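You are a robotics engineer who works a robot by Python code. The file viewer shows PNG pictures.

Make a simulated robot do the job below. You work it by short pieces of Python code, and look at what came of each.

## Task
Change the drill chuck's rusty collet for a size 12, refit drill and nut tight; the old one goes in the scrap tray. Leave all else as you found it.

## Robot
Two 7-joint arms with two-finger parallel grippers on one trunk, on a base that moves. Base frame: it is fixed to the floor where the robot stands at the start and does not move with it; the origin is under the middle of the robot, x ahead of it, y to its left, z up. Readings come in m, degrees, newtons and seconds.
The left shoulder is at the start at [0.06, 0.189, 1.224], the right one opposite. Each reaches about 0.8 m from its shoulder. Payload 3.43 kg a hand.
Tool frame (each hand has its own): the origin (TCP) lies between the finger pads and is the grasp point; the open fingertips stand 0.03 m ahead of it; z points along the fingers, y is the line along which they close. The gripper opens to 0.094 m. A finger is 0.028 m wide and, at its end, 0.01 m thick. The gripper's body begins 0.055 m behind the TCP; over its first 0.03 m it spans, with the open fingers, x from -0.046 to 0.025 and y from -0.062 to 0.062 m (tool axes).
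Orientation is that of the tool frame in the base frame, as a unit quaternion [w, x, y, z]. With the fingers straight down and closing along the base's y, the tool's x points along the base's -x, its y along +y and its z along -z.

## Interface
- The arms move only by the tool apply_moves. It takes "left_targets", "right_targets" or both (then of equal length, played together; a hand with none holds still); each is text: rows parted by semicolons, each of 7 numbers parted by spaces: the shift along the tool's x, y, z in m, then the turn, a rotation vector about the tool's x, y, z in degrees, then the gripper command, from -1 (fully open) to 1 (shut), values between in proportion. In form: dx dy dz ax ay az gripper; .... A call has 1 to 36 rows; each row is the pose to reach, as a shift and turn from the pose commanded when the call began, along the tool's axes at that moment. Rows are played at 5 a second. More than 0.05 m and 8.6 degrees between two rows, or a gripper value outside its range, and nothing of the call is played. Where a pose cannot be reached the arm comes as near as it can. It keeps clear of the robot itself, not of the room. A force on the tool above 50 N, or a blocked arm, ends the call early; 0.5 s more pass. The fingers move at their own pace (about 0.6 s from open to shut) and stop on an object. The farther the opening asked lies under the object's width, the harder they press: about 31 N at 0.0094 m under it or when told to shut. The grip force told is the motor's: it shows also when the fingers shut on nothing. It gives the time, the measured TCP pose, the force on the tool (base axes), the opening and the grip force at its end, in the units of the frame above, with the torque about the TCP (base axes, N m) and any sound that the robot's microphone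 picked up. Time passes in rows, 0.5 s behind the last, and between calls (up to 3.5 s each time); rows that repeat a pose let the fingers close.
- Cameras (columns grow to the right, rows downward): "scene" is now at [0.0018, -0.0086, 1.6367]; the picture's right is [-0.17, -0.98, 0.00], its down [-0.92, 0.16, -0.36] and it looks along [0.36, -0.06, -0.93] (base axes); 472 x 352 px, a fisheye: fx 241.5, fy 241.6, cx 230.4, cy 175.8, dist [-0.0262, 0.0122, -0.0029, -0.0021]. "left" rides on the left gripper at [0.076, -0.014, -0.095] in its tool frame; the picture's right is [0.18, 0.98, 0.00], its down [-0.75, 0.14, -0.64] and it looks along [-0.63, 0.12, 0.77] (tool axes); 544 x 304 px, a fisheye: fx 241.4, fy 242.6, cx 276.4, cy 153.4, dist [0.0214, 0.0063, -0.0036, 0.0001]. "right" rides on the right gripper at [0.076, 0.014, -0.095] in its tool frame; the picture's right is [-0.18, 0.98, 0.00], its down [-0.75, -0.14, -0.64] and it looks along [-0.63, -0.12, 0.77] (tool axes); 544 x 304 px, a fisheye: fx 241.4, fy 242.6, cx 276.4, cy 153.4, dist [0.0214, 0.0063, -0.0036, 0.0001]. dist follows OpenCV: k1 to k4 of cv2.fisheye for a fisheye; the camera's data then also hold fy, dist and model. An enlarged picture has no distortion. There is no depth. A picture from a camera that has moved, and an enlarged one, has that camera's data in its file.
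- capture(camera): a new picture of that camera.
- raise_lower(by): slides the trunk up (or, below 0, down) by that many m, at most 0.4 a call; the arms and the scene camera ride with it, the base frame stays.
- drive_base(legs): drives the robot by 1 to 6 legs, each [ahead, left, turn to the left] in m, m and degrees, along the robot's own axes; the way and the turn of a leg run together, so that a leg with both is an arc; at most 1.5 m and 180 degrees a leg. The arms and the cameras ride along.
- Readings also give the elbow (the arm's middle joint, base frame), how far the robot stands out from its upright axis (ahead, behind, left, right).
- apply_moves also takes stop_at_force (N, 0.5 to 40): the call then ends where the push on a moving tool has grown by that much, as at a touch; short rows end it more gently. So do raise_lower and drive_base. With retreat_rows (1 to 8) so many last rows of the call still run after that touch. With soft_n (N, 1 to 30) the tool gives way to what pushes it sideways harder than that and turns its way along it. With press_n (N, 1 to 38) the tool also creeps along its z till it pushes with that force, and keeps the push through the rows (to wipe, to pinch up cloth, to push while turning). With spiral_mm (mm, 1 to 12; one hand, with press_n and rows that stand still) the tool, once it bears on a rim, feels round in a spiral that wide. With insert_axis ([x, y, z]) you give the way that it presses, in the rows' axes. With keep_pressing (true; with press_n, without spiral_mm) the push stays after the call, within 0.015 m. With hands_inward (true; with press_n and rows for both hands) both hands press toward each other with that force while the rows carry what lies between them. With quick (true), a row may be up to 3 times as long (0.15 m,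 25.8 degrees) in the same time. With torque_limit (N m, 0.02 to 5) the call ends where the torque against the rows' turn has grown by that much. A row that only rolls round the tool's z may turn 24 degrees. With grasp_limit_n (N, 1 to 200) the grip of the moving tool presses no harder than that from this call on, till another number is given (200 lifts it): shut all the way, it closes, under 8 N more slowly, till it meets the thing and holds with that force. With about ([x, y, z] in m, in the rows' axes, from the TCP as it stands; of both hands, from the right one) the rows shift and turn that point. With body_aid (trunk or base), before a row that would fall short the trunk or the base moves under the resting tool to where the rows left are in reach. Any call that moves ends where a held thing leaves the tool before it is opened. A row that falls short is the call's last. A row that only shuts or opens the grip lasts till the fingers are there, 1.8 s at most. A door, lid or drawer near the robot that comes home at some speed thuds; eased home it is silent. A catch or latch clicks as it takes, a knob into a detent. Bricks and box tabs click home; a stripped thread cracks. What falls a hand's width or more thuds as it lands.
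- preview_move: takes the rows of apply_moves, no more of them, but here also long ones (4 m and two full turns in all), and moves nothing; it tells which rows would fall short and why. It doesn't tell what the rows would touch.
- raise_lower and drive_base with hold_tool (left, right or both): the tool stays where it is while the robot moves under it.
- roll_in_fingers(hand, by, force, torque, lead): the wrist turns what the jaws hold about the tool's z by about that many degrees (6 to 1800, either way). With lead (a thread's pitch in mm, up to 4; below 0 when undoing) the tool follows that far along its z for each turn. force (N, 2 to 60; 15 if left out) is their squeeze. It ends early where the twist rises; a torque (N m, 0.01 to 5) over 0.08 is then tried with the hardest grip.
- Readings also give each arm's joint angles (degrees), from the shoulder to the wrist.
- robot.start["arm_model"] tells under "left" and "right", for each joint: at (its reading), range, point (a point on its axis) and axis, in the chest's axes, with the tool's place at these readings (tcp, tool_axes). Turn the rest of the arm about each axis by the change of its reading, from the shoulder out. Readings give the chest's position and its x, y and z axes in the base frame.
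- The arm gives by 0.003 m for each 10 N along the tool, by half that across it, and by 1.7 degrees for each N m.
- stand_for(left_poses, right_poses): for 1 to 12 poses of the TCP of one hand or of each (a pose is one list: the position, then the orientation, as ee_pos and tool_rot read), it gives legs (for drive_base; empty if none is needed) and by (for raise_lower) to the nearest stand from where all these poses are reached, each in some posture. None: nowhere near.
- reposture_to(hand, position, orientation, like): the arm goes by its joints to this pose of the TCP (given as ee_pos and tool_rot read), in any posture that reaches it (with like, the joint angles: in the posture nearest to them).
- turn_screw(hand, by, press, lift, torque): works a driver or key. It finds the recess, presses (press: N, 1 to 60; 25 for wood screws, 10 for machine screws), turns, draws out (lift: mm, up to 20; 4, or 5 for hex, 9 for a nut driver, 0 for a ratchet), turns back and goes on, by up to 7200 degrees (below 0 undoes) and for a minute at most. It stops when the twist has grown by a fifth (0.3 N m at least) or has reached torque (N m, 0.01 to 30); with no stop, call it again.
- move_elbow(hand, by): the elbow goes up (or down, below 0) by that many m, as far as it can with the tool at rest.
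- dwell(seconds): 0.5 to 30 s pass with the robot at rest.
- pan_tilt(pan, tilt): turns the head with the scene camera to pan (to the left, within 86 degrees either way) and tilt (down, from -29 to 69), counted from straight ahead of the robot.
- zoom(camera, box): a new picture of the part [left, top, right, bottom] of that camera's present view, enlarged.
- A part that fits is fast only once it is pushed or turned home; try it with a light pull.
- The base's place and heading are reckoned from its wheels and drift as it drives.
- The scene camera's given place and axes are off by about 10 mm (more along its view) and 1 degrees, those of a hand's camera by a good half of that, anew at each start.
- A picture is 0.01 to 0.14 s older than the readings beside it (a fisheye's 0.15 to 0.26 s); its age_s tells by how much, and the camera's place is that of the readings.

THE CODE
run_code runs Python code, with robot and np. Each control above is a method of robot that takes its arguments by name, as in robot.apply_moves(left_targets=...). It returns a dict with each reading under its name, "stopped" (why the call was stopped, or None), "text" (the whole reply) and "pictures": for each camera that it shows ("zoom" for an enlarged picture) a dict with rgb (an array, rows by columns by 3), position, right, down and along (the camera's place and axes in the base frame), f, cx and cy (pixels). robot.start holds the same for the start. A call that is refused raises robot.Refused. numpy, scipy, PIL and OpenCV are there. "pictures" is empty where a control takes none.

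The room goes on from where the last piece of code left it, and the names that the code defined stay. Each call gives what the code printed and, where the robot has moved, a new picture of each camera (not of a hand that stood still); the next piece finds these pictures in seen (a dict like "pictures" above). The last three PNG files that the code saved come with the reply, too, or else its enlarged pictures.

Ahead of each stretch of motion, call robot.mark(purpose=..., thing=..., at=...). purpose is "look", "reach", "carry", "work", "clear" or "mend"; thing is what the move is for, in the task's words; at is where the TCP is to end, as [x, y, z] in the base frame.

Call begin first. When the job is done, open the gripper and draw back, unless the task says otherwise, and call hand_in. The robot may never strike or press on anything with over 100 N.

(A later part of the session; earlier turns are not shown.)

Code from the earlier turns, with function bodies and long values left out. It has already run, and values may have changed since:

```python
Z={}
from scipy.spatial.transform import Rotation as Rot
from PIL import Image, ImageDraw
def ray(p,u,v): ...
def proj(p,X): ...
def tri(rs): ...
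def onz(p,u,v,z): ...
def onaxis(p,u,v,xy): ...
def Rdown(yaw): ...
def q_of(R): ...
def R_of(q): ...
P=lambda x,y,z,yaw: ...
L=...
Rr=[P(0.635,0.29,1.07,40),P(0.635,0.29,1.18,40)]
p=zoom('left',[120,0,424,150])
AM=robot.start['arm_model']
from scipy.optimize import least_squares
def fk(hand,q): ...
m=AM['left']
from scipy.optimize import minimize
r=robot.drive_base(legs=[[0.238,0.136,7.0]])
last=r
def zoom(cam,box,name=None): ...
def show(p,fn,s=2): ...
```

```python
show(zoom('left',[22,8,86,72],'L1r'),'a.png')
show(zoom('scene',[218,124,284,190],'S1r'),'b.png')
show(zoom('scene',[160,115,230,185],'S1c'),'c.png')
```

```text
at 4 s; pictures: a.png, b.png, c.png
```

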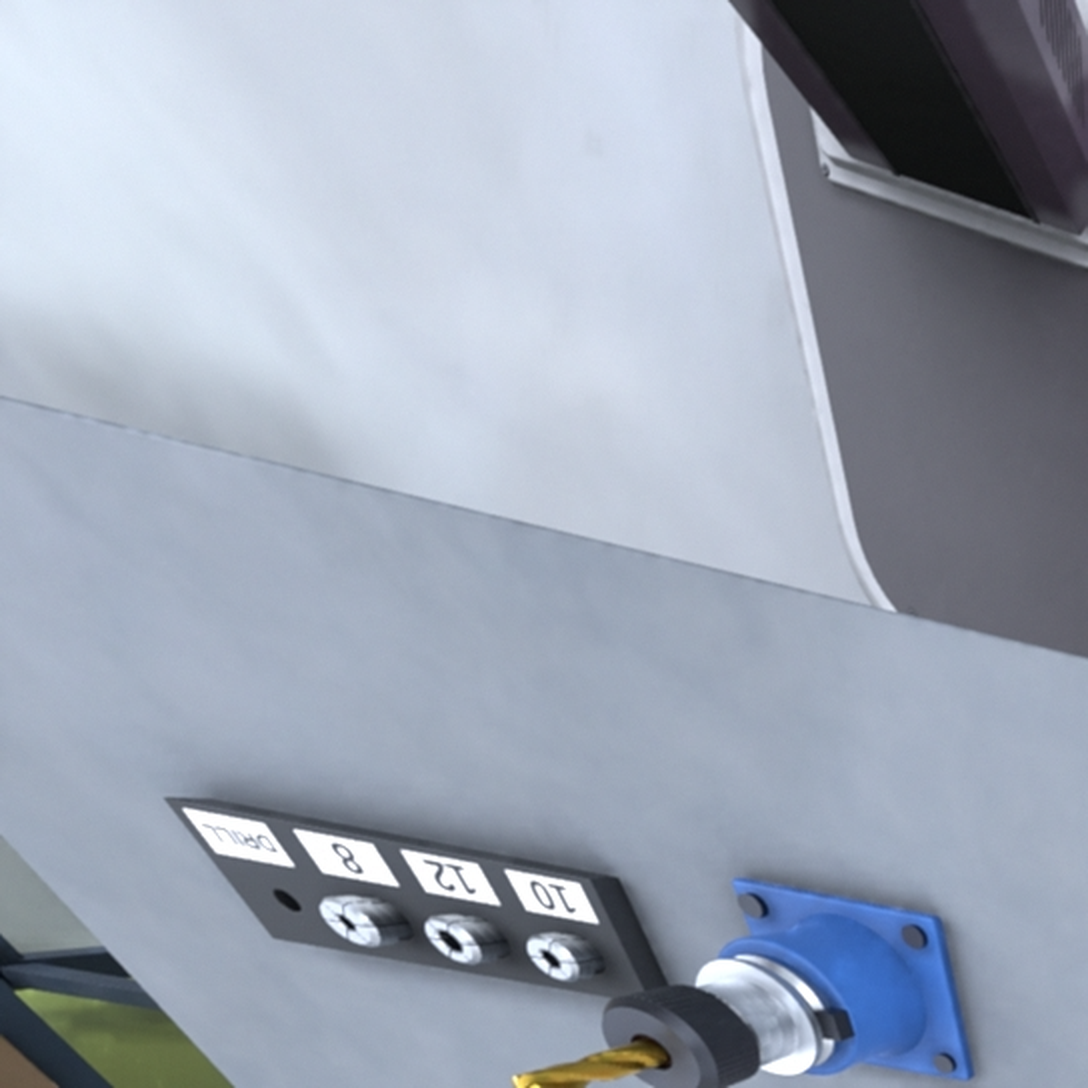

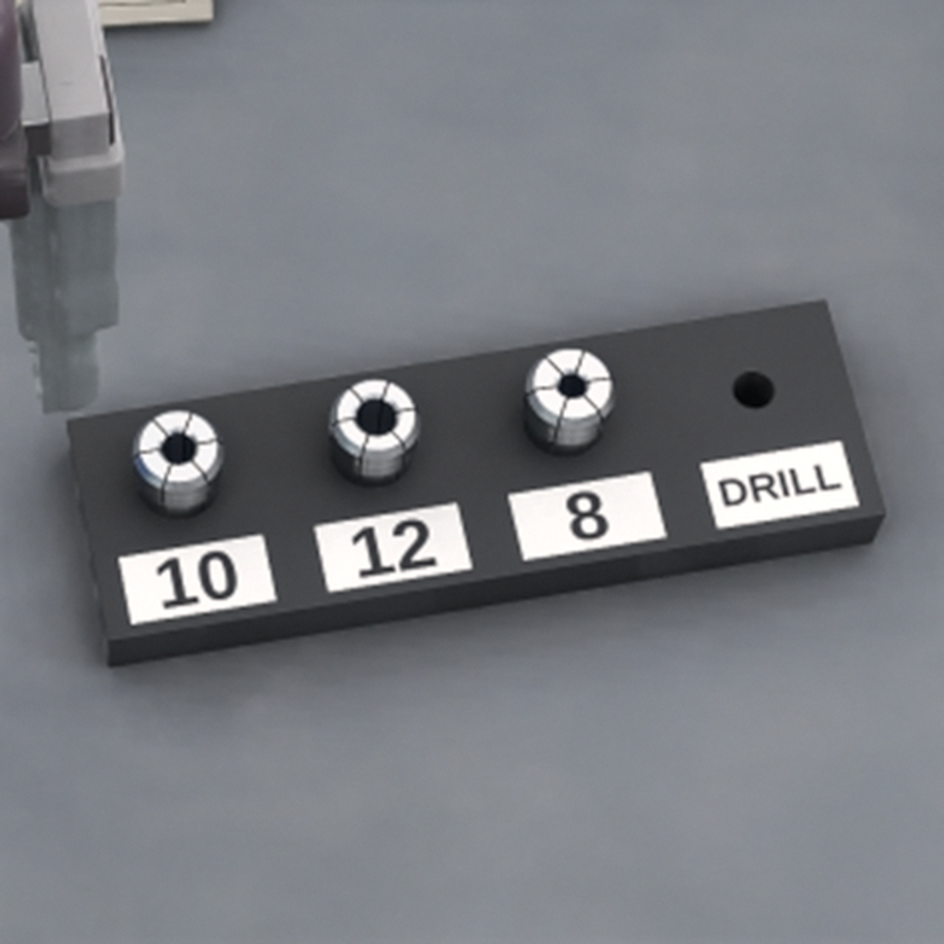

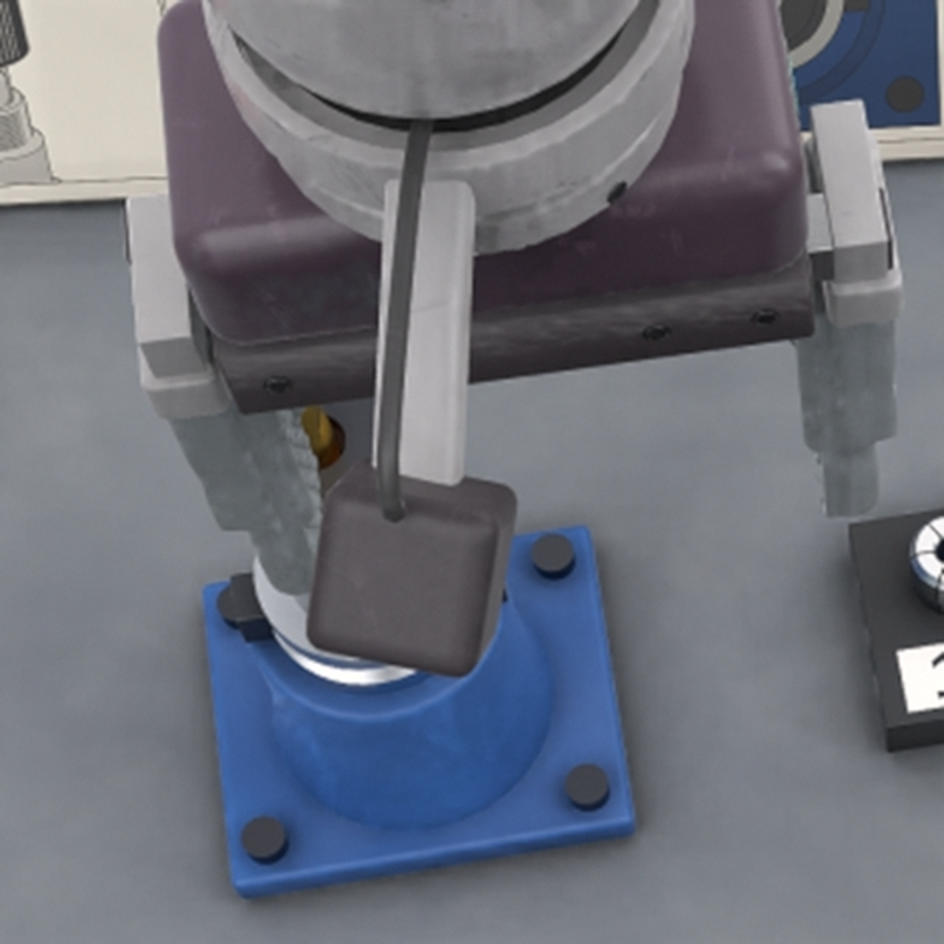

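```python
OBS={}
def obs(name,s=2,**k):
    OBS.setdefault(name,{}).update({n:((u+0.5)/s-0.5,(v+0.5)/s-0.5) for n,(u,v) in k.items()})
obs('L1c',bNR=(694,481),bNL=(935,528),bFL=(980,715),a_tip=(356,759),a_nut=(548,699),c10=(399,561),c12=(251,534),c8=(97,507),l10NR=(332,429),l10NL=(442,448),l10FL=(471,510),l10FR=(364,490),l12NR=(177,400),l12NL=(290,420),l12FL=(324,483),l12FR=(214,461),l8NR=(18,369),l8NL=(135,391),l8FL=(175,455),l8FR=(60,433))
obs('R1c',bNR=(214,294),bNL=(677,206),bFR=(259,625),a_tip=(665,1023),a_nut=(585,798))
obs('R1r',c10=(901,640),c12=(679,679),c8=(462,716),lhole=(281,711),l10NR=(779,457),l10NL=(947,425),l10FL=(971,508),l10FR=(805,538),l12NR=(556,499),l12NL=(719,468),l12FL=(747,549),l12FR=(586,578),l8NR=(339,539),l8NL=(497,510),l8FL=(529,589),l8FR=(375,617),lDNR=(127,579),lDNL=(281,551),lDFL=(319,628),lDFR=(168,656))
obs('S1r',c10=(179,448),c12=(377,417),c8=(572,386),lhole=(754,390),l10FL=(118,557),l10FR=(265,534),l10NR=(277,600),l10NL=(130,625),l12FL=(315,526),l12FR=(460,502),l12NR=(473,568),l12NL=(328,592),l8FL=(508,494),l8FR=(652,472),l8NR=(667,537),l8NL=(523,560),lDFL=(700,463),lDFR=(841,440),lDNR=(859,505),lDNL=(716,528))
obs('S1c',bNL=(264,838),bNR=(587,786),bFR=(552,553))
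obs('L1r',lhole=(288,900),lDNR=(182,808),lDNL=(264,822),lDFL=(295,867),lDFR=(215,852))
CAL={c:np.zeros(6) for c in('left','right','scene')}
def corr(p,cal=None):
    c=(cal or CAL)[p['cam']]; M=np.array([p['right'],p['down'],p['along']]).T
    M2=M@Rot.from_rotvec(c[3:]).as_matrix(); q=dict(p)
    q['position']=np.array(p['position'])+M@c[:3]; q['right'],q['down'],q['along']=M2.T; return q
PT={}; EXTRA=[]
def BA(verbose=True,skip=()):
    global CAL,PT
    O={k:v for k,v in OBS.items() if k not in skip}
    names=sorted({n for o in O.values() for n in o})
    x0=[CAL[c] for c in('left','right','scene')]
    for n in names:
        rs=[ray(corr(Z[k]),*o[n]) for k,o in O.items() if n in o]
        x0.append(PT[n] if n in PT else (tri(rs)[0] if len(rs)>1 else rs[0][0]+rs[0][1]*((1.0 if n[0]=='a' else 0.87)-rs[0][0][2])/rs[0][1][2]))
    x0=np.concatenate(x0)
    def un(x): return dict(zip(('left','right','scene'),x[:18].reshape(3,6))),dict(zip(names,x[18:].reshape(-1,3)))
    def res(x,det=False):
        cal,pt=un(x); out=[]; D={}
        for k,o in O.items():
            p=corr(Z[k],cal); X=np.array([pt[n] for n in o])-p['position']; uv=np.array(list(o.values()))
            z=X@p['along']; e=(np.c_[X@p['right']/z*p['f']+p['cx'],X@p['down']/z*p['f']+p['cy']]-uv)*(z/p['f'])[:,None]
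            D[k]=e; out.append((e/(0.0005 if p['cam']=='scene' else 0.0003)).ravel())
        for c in cal: out.append(cal[c]/(np.array([.007,.007,.012,.012,.012,.012])*(1 if c=='scene' else .55)))
        for g in 'lbc':
            z=np.array([pt[n][2] for n in names if n[0]==g]); out.append((z-z.mean())/0.0002)
        c1=(pt['bNL']+pt['bFR'])/2;c2=(pt['bNR']+pt['bFL'])/2; out.append((c1-c2)[:2]/0.0001)
        for n in names:
            if n[:2]=='a_': out.append((pt[n]-(c1+c2)/2)[:2]/0.0003)
        for f in EXTRA: out.append(f(cal,pt))
        return D if det else np.concatenate(out)
    s=least_squares(res,x0,x_scale=0.001); CAL,PT=un(s.x)
    sd=np.sqrt(np.diag(np.linalg.inv(s.jac.T@s.jac))); sc_,sp=un(sd)
    if verbose:
        for k,e in res(s.x,True).items(): print(k,'rms mm',round(1000*np.sqrt((e**2).mean()),2),end='; ')
        print()
        for c in CAL: print(c,(CAL[c][:3]*1000).round(1),np.degrees(CAL[c][3:]).round(2),'+-',(sc_[c][:3]*1000).round(1),np.degrees(sc_[c][3:]).round(2))
        for n in names:
            if n[0]!='l' or n=='lhole': print(n,PT[n],(sp[n]*1000).round(1))
BA()
show(zoom('left',[130,65,230,165],'Lf1'),'a.png')
show(zoom('left',[320,90,420,190],'Lf2'),'b.png')
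show(zoom('left',[90,60,440,300],'Lf3'),'c.png')
```

```text
L1c rms mm 0.18; R1c rms mm 0.15; R1r rms mm 0.2; S1r rms mm 0.24; S1c rms mm 0.24; L1r rms mm 0.25; 
left [-3.2  1.2  2.7] [-0.18 -0.36  0.03] +- [3.6 2.9 4.7] [0.08 0.17 0.19]
right [ 1.9 -2.8 -3.7] [ 0.14 -0.23 -0.63] +- [3.3 2.8 4.6] [0.18 0.19 0.19]
scene [-1.5 -2.1 -5.3] [ 0.09  0.06 -0.37] +- [5.1 5.6 5.9] [0.34 0.29 0.23]
a_nut [0.635  0.2907 1.0464] [4.6 3.1 6.3]
a_tip [0.6351 0.2908 1.1123] [4.6 3.1 5.7]
bFL [0.6692 0.3466 0.8792] [4.9 3.  8.1]
bFR [0.6825 0.2453 0.8793] [5.  3.4 8.1]
bNL [0.5876 0.3363 0.8792] [4.3 2.9 8.1]
bNR [0.6008 0.2349 0.8792] [4.4 3.4 8.1]
c10 [0.6656 0.1161 0.9029] [5.  4.4 7.8]
c12 [0.673  0.0578 0.9028] [5.1 4.9 7.8]
c8 [ 0.6805 -0.0007  0.9029] [5.3 5.5 7.8]
lhole [ 0.6882 -0.0589  0.8799] [5.4 6.2 8. ]
at 4 s; pictures: a.png, b.png, c.png
```

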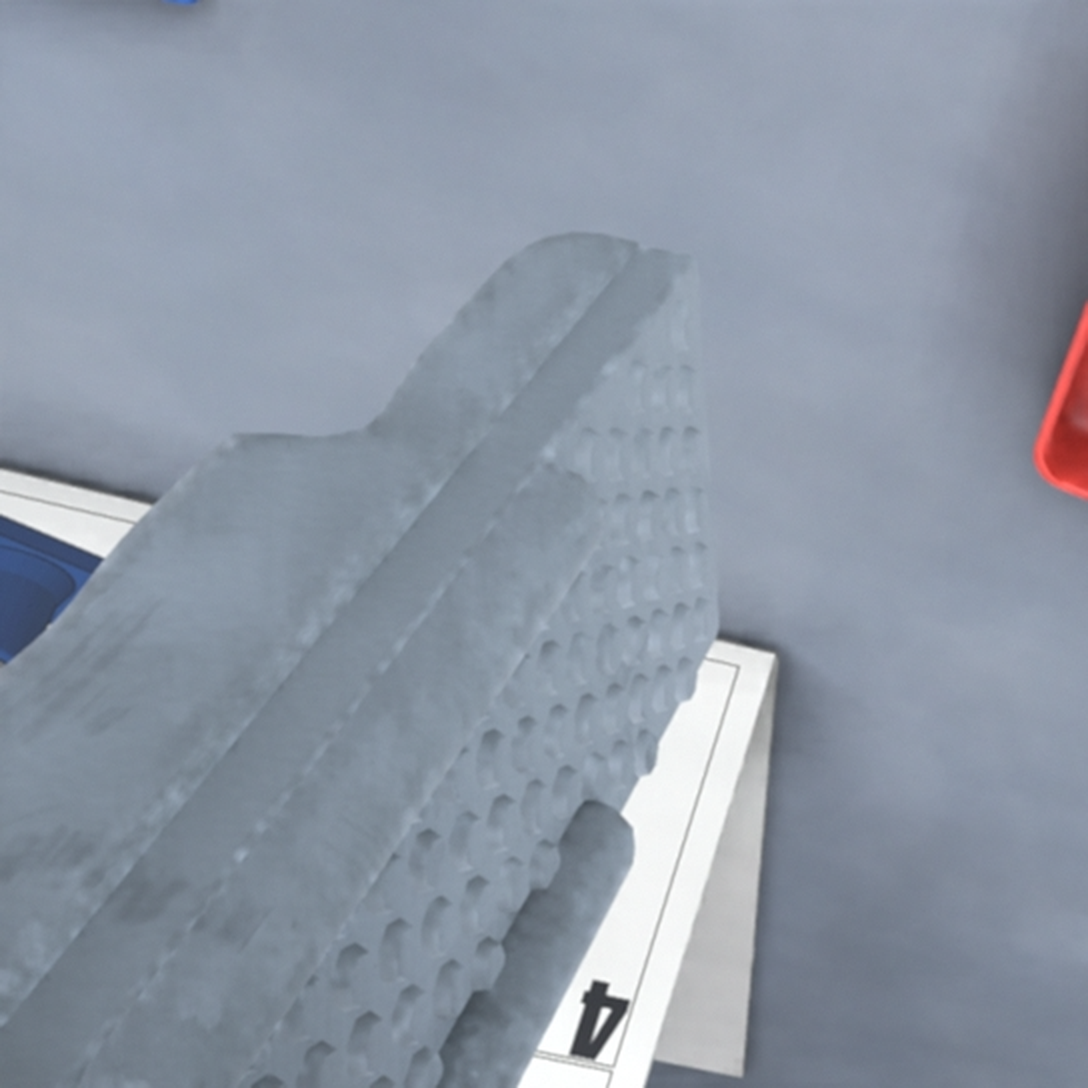

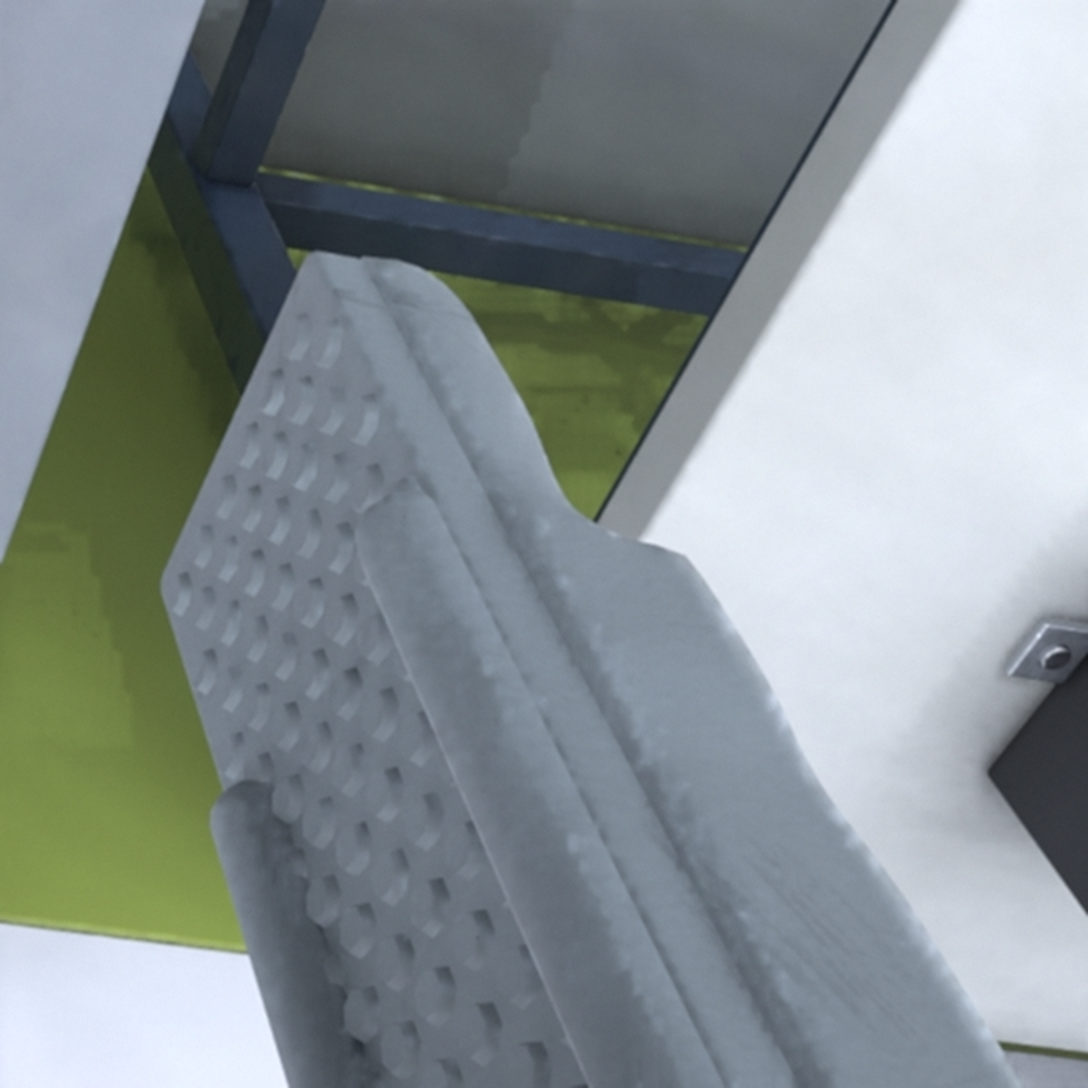

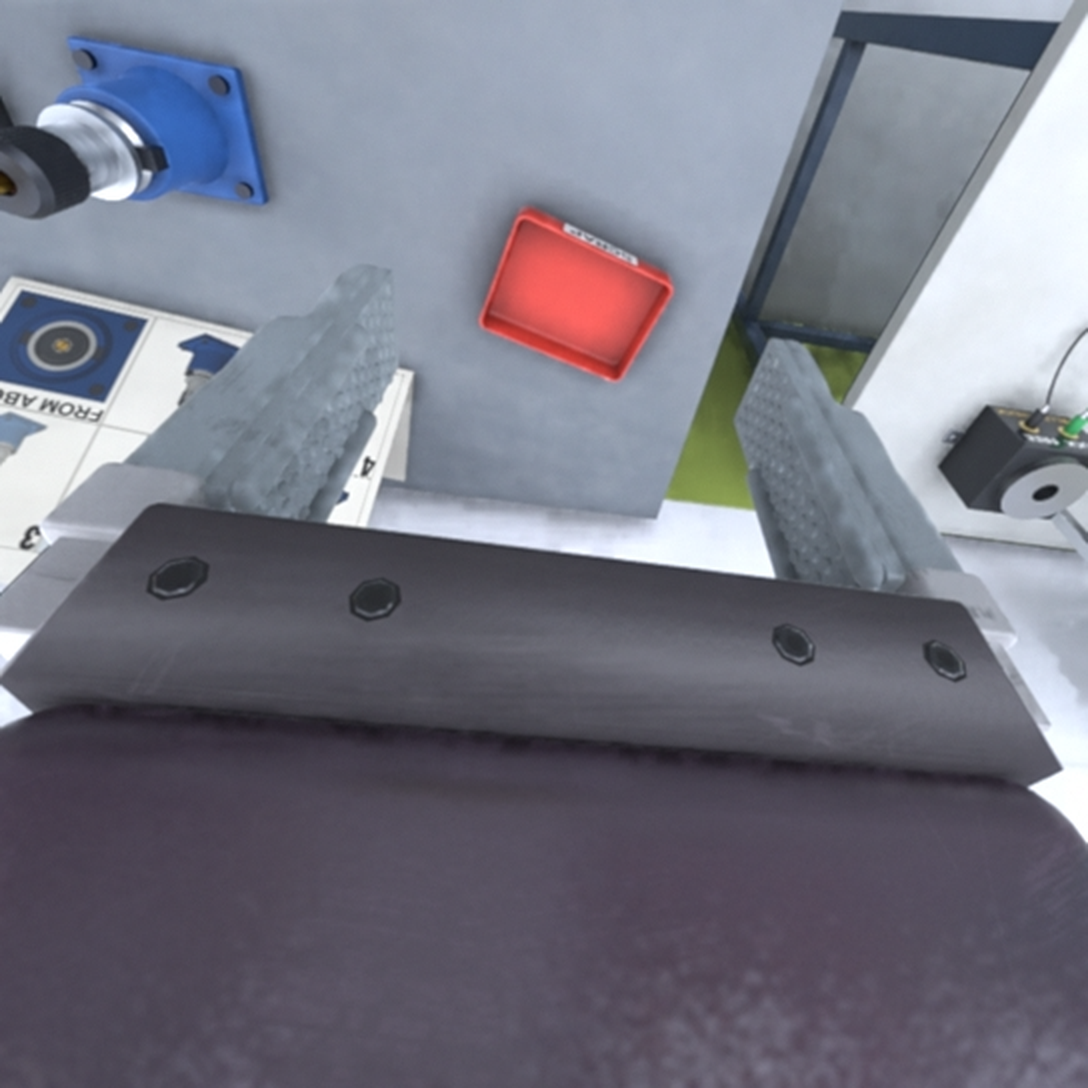

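```python
show(zoom('right',[125,100,225,200],'Rf1'),'a.png')
show(zoom('right',[315,75,415,175],'Rf2'),'b.png')
show(zoom('right',[100,60,450,300],'Rf3'),'c.png')
```

```text
at 4 s; pictures: a.png, b.png, c.png
```

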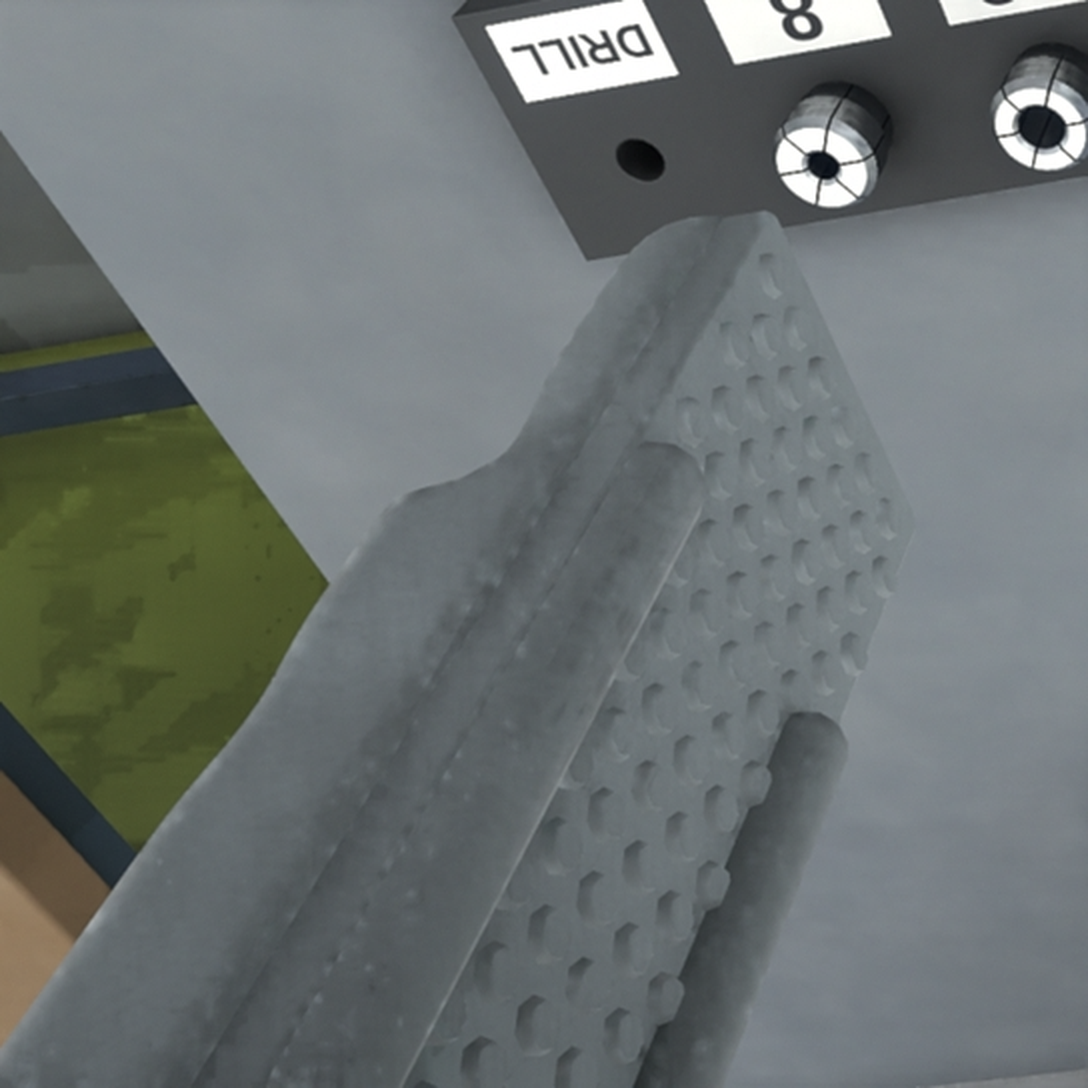

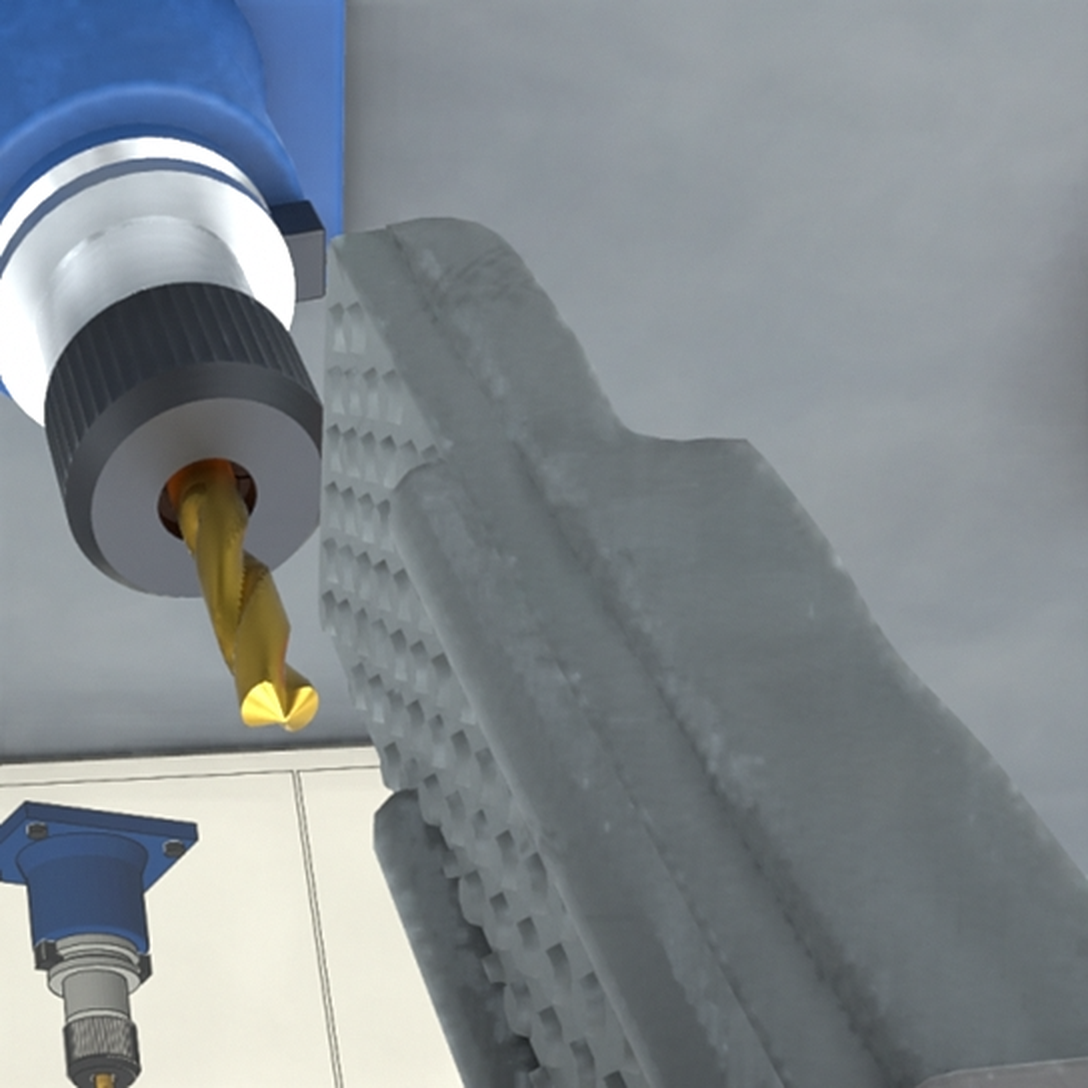

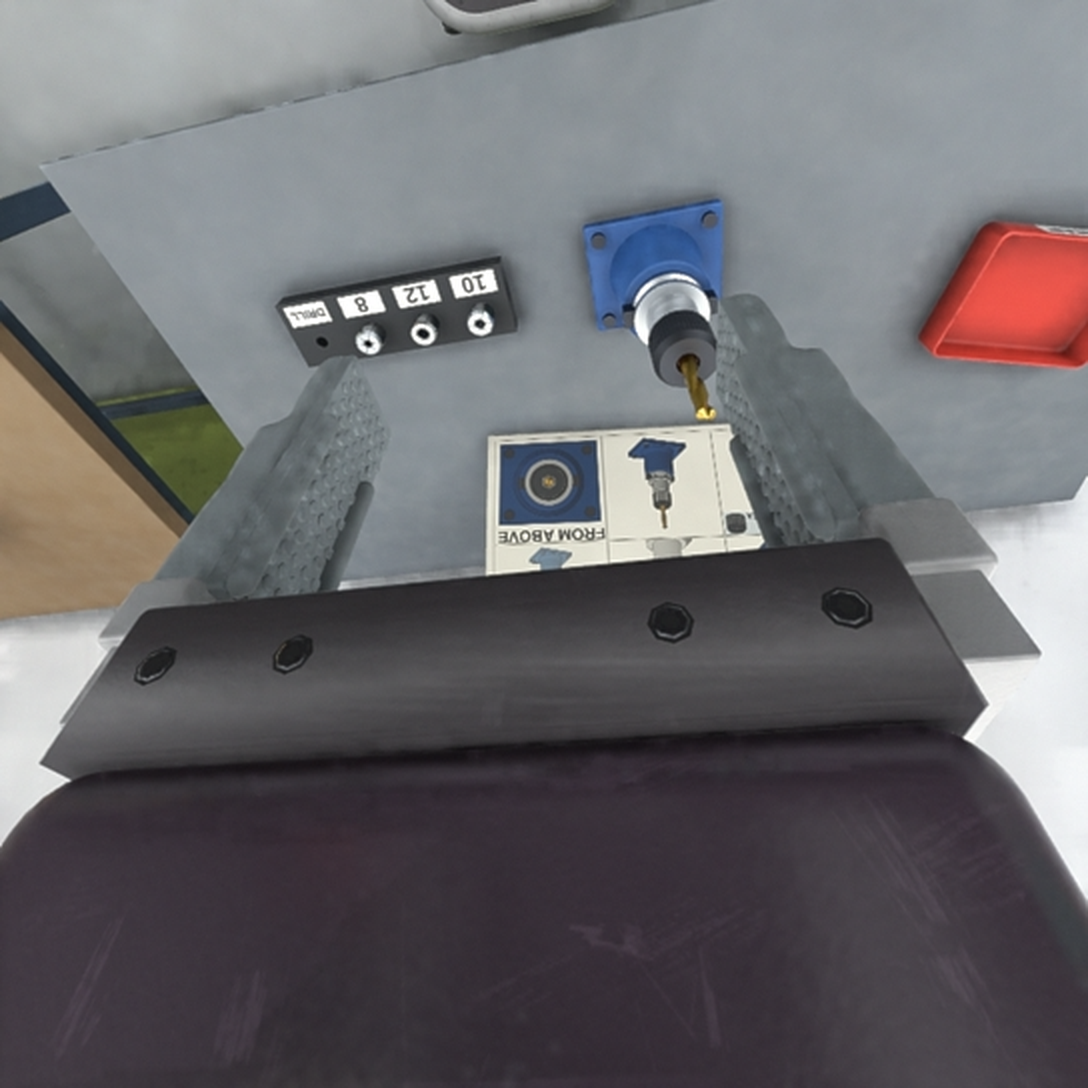

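```python
def px(u,v,s=2): return ((u+0.5)/s-0.5,(v+0.5)/s-0.5)
def toolray(name,u,v,cal=None,raw=False):
    p=Z[name]; o,d=ray(p if raw else corr(p,cal),*px(u,v)); t,R=p['pose'][p['cam']]
    return R.T@(o-t),R.T@d
FC=[('Lf1',-1,(694,256),(719,636)),('Lf2',1,(310,253),(161,585)),('Rf1',-1,(774,214),(916,522)),('Rf2',1,(330,238),(319,618))]
def fingers(cal=None,raw=False):
    out=[]
    for n,sg,a,b in FC:
        for uv in (a,b):
            o,d=toolray(n,*uv,cal=cal,raw=raw); out.append(o+d*(sg*0.047-o[1])/d[1])
    return np.array(out).reshape(4,2,3)
print(fingers(raw=True).reshape(4,6)); print(fingers().reshape(4,6))
SC={'Lf3':[(178,577),(375,598),(793,643),(944,660)],'Rf3':[(155,665),(292,654),(670,622),(847,607)]}
def screws(cal=None,raw=False,x=0.025):
    out=[]
    for n,l in SC.items():
        for uv in l:
            o,d=toolray(n,*uv,cal=cal,raw=raw); out.append(o+d*(x-o[0])/d[0])
    return np.array(out).reshape(2,4,3)
print(screws(raw=True))
def fextra(cal,pt):
    F=fingers(cal); S=screws(cal)
    w=(F[:,0,0]-F[:,1,0])
    return np.concatenate([(F[:,0,0]+F[:,1,0])/2/0.0008,(w-w.mean())/0.001,(F[:,:,2]-F[:,:,2].mean()).ravel()/0.001,[(F[:,:,2].mean()-0.03)/0.001],(S[0]-S[1])[:,1:].ravel()/0.0003,(S[:,0,1]+S[:,3,1])/0.0005,(S[:,1,1]+S[:,2,1])/0.0005])
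EXTRA[:]=[fextra]; BA(); print(fingers().reshape(4,6)); print(screws())
```

```text
[[ 0.0268 -0.047   0.0087  0.0038 -0.047   0.009 ]
 [ 0.011   0.047   0.0412 -0.0188  0.047   0.0415]
 [ 0.0178 -0.047   0.0222 -0.0067 -0.047   0.0214]
 [ 0.0052  0.047   0.0446 -0.0275  0.047   0.0463]]
[[ 0.0281 -0.047  -0.0003  0.0076 -0.047  -0.0004]
 [ 0.0034  0.047   0.0501 -0.0283  0.047   0.0505]
 [ 0.0201 -0.047   0.0245 -0.0053 -0.047   0.0242]
 [ 0.0141  0.047   0.0362 -0.0163  0.047   0.0372]]
[[[ 0.025  -0.0468 -0.0624]
  [ 0.025  -0.0283 -0.0625]
  [ 0.025   0.0164 -0.0627]
  [ 0.025   0.0347 -0.0628]]

 [[ 0.025  -0.0436 -0.0628]
  [ 0.025  -0.0259 -0.0631]
  [ 0.025   0.0165 -0.0638]
  [ 0.025   0.0337 -0.0641]]]
L1c rms mm 0.19; R1c rms mm 0.15; R1r rms mm 0.21; S1r rms mm 0.24; S1c rms mm 0.24; L1r rms mm 0.25; 
left [5.6 1.8 4.1] [-0.23  0.01 -0.34] +- [0.2 0.7 0.8] [0.08 0.08 0.09]
right [ 4.  -0.9  0.1] [ 0.25  0.08 -1.04] +- [0.2 0.7 0.8] [0.11 0.11 0.08]
scene [-1.6 -2.9 -9. ] [ 0.16 -0.05 -0.84] +- [4.6 5.5 1.9] [0.32 0.26 0.11]
a_nut [0.6407 0.2955 1.0389] [0.7 0.6 1.1]
a_tip [0.6408 0.2955 1.1061] [0.7 0.6 1.1]
bFL [0.6751 0.3528 0.8685] [0.7 0.6 1.3]
bFR [0.6894 0.2498 0.8686] [0.9 0.7 1.3]
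bNL [0.5922 0.3415 0.8685] [0.7 0.6 1.3]
bNR [0.6064 0.2385 0.8685] [0.9 0.7 1.3]
c10 [0.6733 0.1184 0.8929] [1.1 0.9 1.3]
c12 [0.6814 0.0593 0.8929] [1.1 1.  1.3]
c8 [ 0.6895 -0.0002  0.8929] [1.2 1.1 1.3]
lhole [ 0.6979 -0.0593  0.8696] [1.4 1.2 1.4]
[[ 0.0139 -0.047   0.03   -0.0137 -0.047   0.0306]
 [ 0.0141  0.047   0.0297 -0.0126  0.047   0.0295]
 [ 0.0139 -0.047   0.0299 -0.0126 -0.047   0.03  ]
 [ 0.0142  0.047   0.0304 -0.0136  0.047   0.0303]]
[[[ 0.025  -0.0383 -0.0628]
  [ 0.025  -0.0211 -0.0627]
  [ 0.025   0.0209 -0.0626]
  [ 0.025   0.0382 -0.0627]]

 [[ 0.025  -0.0383 -0.0628]
  [ 0.025  -0.0211 -0.0628]
  [ 0.025   0.021  -0.0627]
  [ 0.025   0.0384 -0.0627]]]
at 4 s; pictures: none, as the robot has not moved
```

```python
def overlay(name,circles,fn,s=2,crop=None,pts=()):
    p=corr(Z[name]); im=Image.fromarray(p['rgb']); im=im.resize((im.width*s,im.height*s),Image.LANCZOS); d=ImageDraw.Draw(im)
    for c,r in circles:
        for a in np.linspace(0,2*np.pi,72,endpoint=False):
            u,v=(proj(p,np.array(c)+r*np.array([np.cos(a),np.sin(a),0]))+0.5)*s-0.5; d.ellipse([u-1,v-1,u+1,v+1],fill=(0,255,0))
    for X in pts:
        u,v=(proj(p,X)+0.5)*s-0.5; d.ellipse([u-2,v-2,u+2,v+2],fill=(255,0,0))
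    if crop: im=im.crop([c*s//2 for c in crop])
    im.save(fn)
AX=PT['a_nut'][:2].copy()
A=lambda z:np.r_[AX,z]
C=[(A(1.039),0.020),(A(1.039),0.008),(A(1.034),0.025),(A(1.002),0.025)]
overlay('L1c',C,'a.png',4,[320,500,850,850]); overlay('R1c',C,'b.png',4,[330,520,780,1050])
print(onz(corr(Z['R1r']),983,374,0.85),onz(corr(Z['R1r']),975,405,0.8696))
print(tri([ray(corr(Z['R1r']),*px(983,374)),ray(corr(Z['L1c']),*px(499,441)),ray(corr(Z['S1r']),*px(108,666))]))
for uv in [(521,210),(673,287),(617,380),(479,322)]: print(onz(corr(Z['Lf3']),*px(*uv),0.882))
print(tri([ray(corr(Z['Lf3']),*px(479,322)),ray(corr(Z['Rf3']),*px(936,354))]))
```

```text
[0.7428 0.4109 0.85  ] [0.751  0.4027 0.8696]
(array([0.6225, 0.1418, 0.8488]), [0.0002, 0.0, 0.0001])
[0.6089 0.6055 0.882 ]
[0.6355 0.7694 0.882 ]
[0.7596 0.7515 0.882 ]
[0.7348 0.5869 0.882 ]
(array([0.7311, 0.5875, 0.8895]), [0.0005, 0.0005])
at 4 s; pictures: a.png, b.png
```

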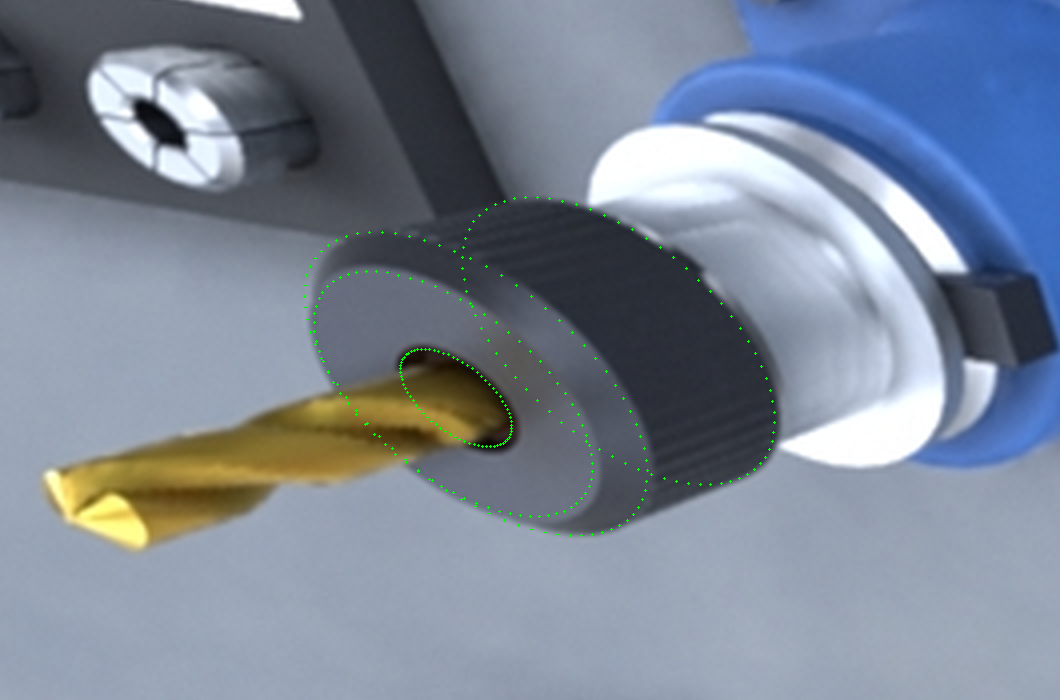

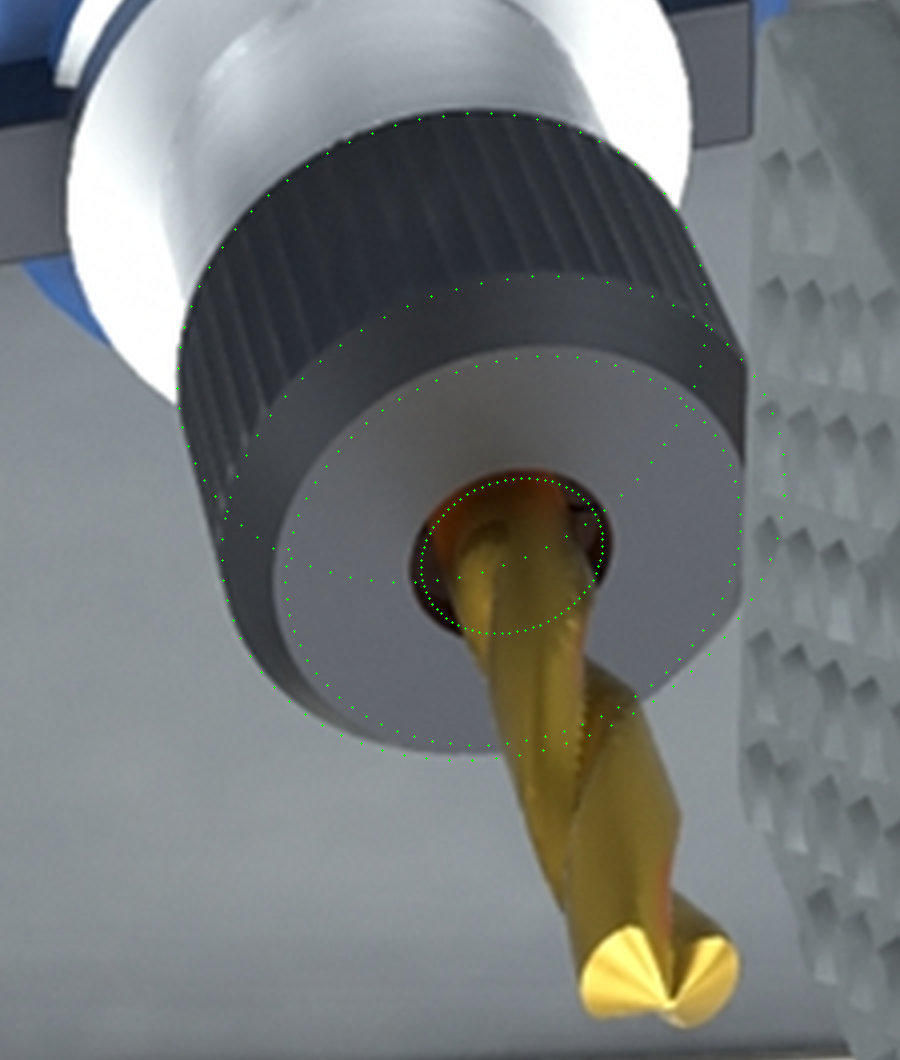

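```python
from scipy.spatial.transform import Slerp
def pose(h): return np.array(last[h+'_ee_pos']),R_of(last[h+'_tool_rot'])
def yaw_of(R): return np.degrees(np.arctan2(-R[1,0],-R[0,0]))
def gw(w): return float(np.clip(1-2*w/0.094,-1,1))
G={'left':-1.,'right':-1.}
def smooth_path(pts,blend):
    pts=[np.array(p,float) for p in pts]; out=[pts[0]]
    for i in range(1,len(pts)-1):
        a,b,c=pts[i-1:i+2]; la,lc=np.linalg.norm(b-a),np.linalg.norm(c-b)
        bl=blend[i-1] if np.ndim(blend) else blend
        ra=min(bl,la*(1 if i==1 else .5)); rc=min(bl,lc*(1 if i==len(pts)-2 else .5))
        p0=b+(a-b)/la*ra;p2=b+(c-b)/lc*rc
        out+=[(1-t)**2*p0+2*t*(1-t)*b+t*t*p2 for t in np.linspace(0,1,15)]
    out.append(pts[-1]); out=np.array(out); s=np.r_[0,np.cumsum(np.linalg.norm(np.diff(out,axis=0),axis=1)+1e-9)]
    return out,s
def ease(t,a=0.25):
    t=np.clip(t,0,1); v=1/(1-a)
    return np.where(t<a,v*t*t/(2*a),np.where(t>1-a,1-v*(1-t)**2/(2*a),v*(t-a/2)))
def plan(h,wps,R1=None,g=None,n=None,step=0.04,blend=0.04,turn=(0,1),gr=(0,1)):
    p0,R_0=pose(h); pts,s=smooth_path([p0]+list(wps),blend)
    rv=np.zeros(3) if R1 is None else np.degrees(Rot.from_matrix(R_0.T@R1).as_rotvec())
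    if n is None: n=int(max(2,np.ceil(max(s[-1]/step,np.linalg.norm(rv)/8.2/(turn[1]-turn[0]))/0.75)))
    g0=G[h]; g=g0 if g is None else g; rows=[]
    for u in ease(np.arange(1,n+1)/n):
        p=np.array([np.interp(u*s[-1],s,pts[:,k]) for k in range(3)])
        rows.append(np.r_[R_0.T@(p-p0),rv*np.clip((u-turn[0])/(turn[1]-turn[0]),0,1),g0+(g-g0)*np.clip((u-gr[0])/(gr[1]-gr[0]),0,1)])
    return np.array(rows)
def txt(rows): return '; '.join(' '.join('%.5f'%x for x in r) for r in rows)
def rep(r,hands=('left','right')):
    print('t',r['t'],'stopped:',r['stopped'])
    for h in hands:
        R=R_of(r[h+'_tool_rot'])
        print(h,r[h+'_ee_pos'],'yaw %.1f'%yaw_of(R),'z',R[:,2].round(3),'F',r[h+'_wrist_force'],'M',r[h+'_moment'],'w',r[h+'_grip_width'],'gf',r[h+'_grip_force'],'q',r[h+'_joint angles'])
    known=('t:','left_','right_','trunk','robot x','stands','chest','head')
    for l in r['text'].split('\n'):
        if l and (not l.startswith(known) or 'mean' in l): print('  >',l)
def mv(left=None,right=None,**k):
    global last
    a={}
    for h,rows in(('left',left),('right',right)):
        if rows is not None: a[h+'_targets']=txt(rows)
    r=robot.apply_moves(**a,**k); last=r
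    for h,rows in(('left',left),('right',right)):
        if rows is not None: G[h]=float(rows[-1][6])
    rep(r,[h for h,x in(('left',left),('right',right)) if x is not None]); return r
def zat(cam,X,half,name):
    p=dict(robot.capture(camera=cam)['pictures'][cam]); p['cam']=cam; u,v=proj(corr(p),X); H,W=p['rgb'].shape[:2]
    return zoom(cam,[max(0,u-half),max(0,v-half),min(W,u+half),min(H,v+half)],name)
rows=plan('right',[A(1.20),A(1.15)],Rdown(0),g=gw(0.075),blend=0.05)
print(robot.preview_move(right_targets=txt(rows))['text'])
robot.mark(purpose='reach',thing='nut',at=list(A(1.055)))
r=mv(right=rows)
show(zat('right',A(1.02),75,'R2c'),'a.png'); overlay('R2c',C,'b.png',pts=[PT[n] for n in PT])
```

```text
every row is in reach
t 7.0 stopped: None
right [0.6442, 0.2952, 1.1492] yaw 0.2 z [-0.002 -0.    -1.   ] F [-0.3, -0.1, -0.1] M [-0.02, 0.0, 0.02] w 0.0751 gf 0.1 q [-37.6, 42.7, 14.2, 82.3, 0.1, 40.7, 44.0]
  > right joints allow a turn about the tool's z of: [120.0, -210.0]
at 7 s; pictures: scene, right, left, a.png, b.png
```

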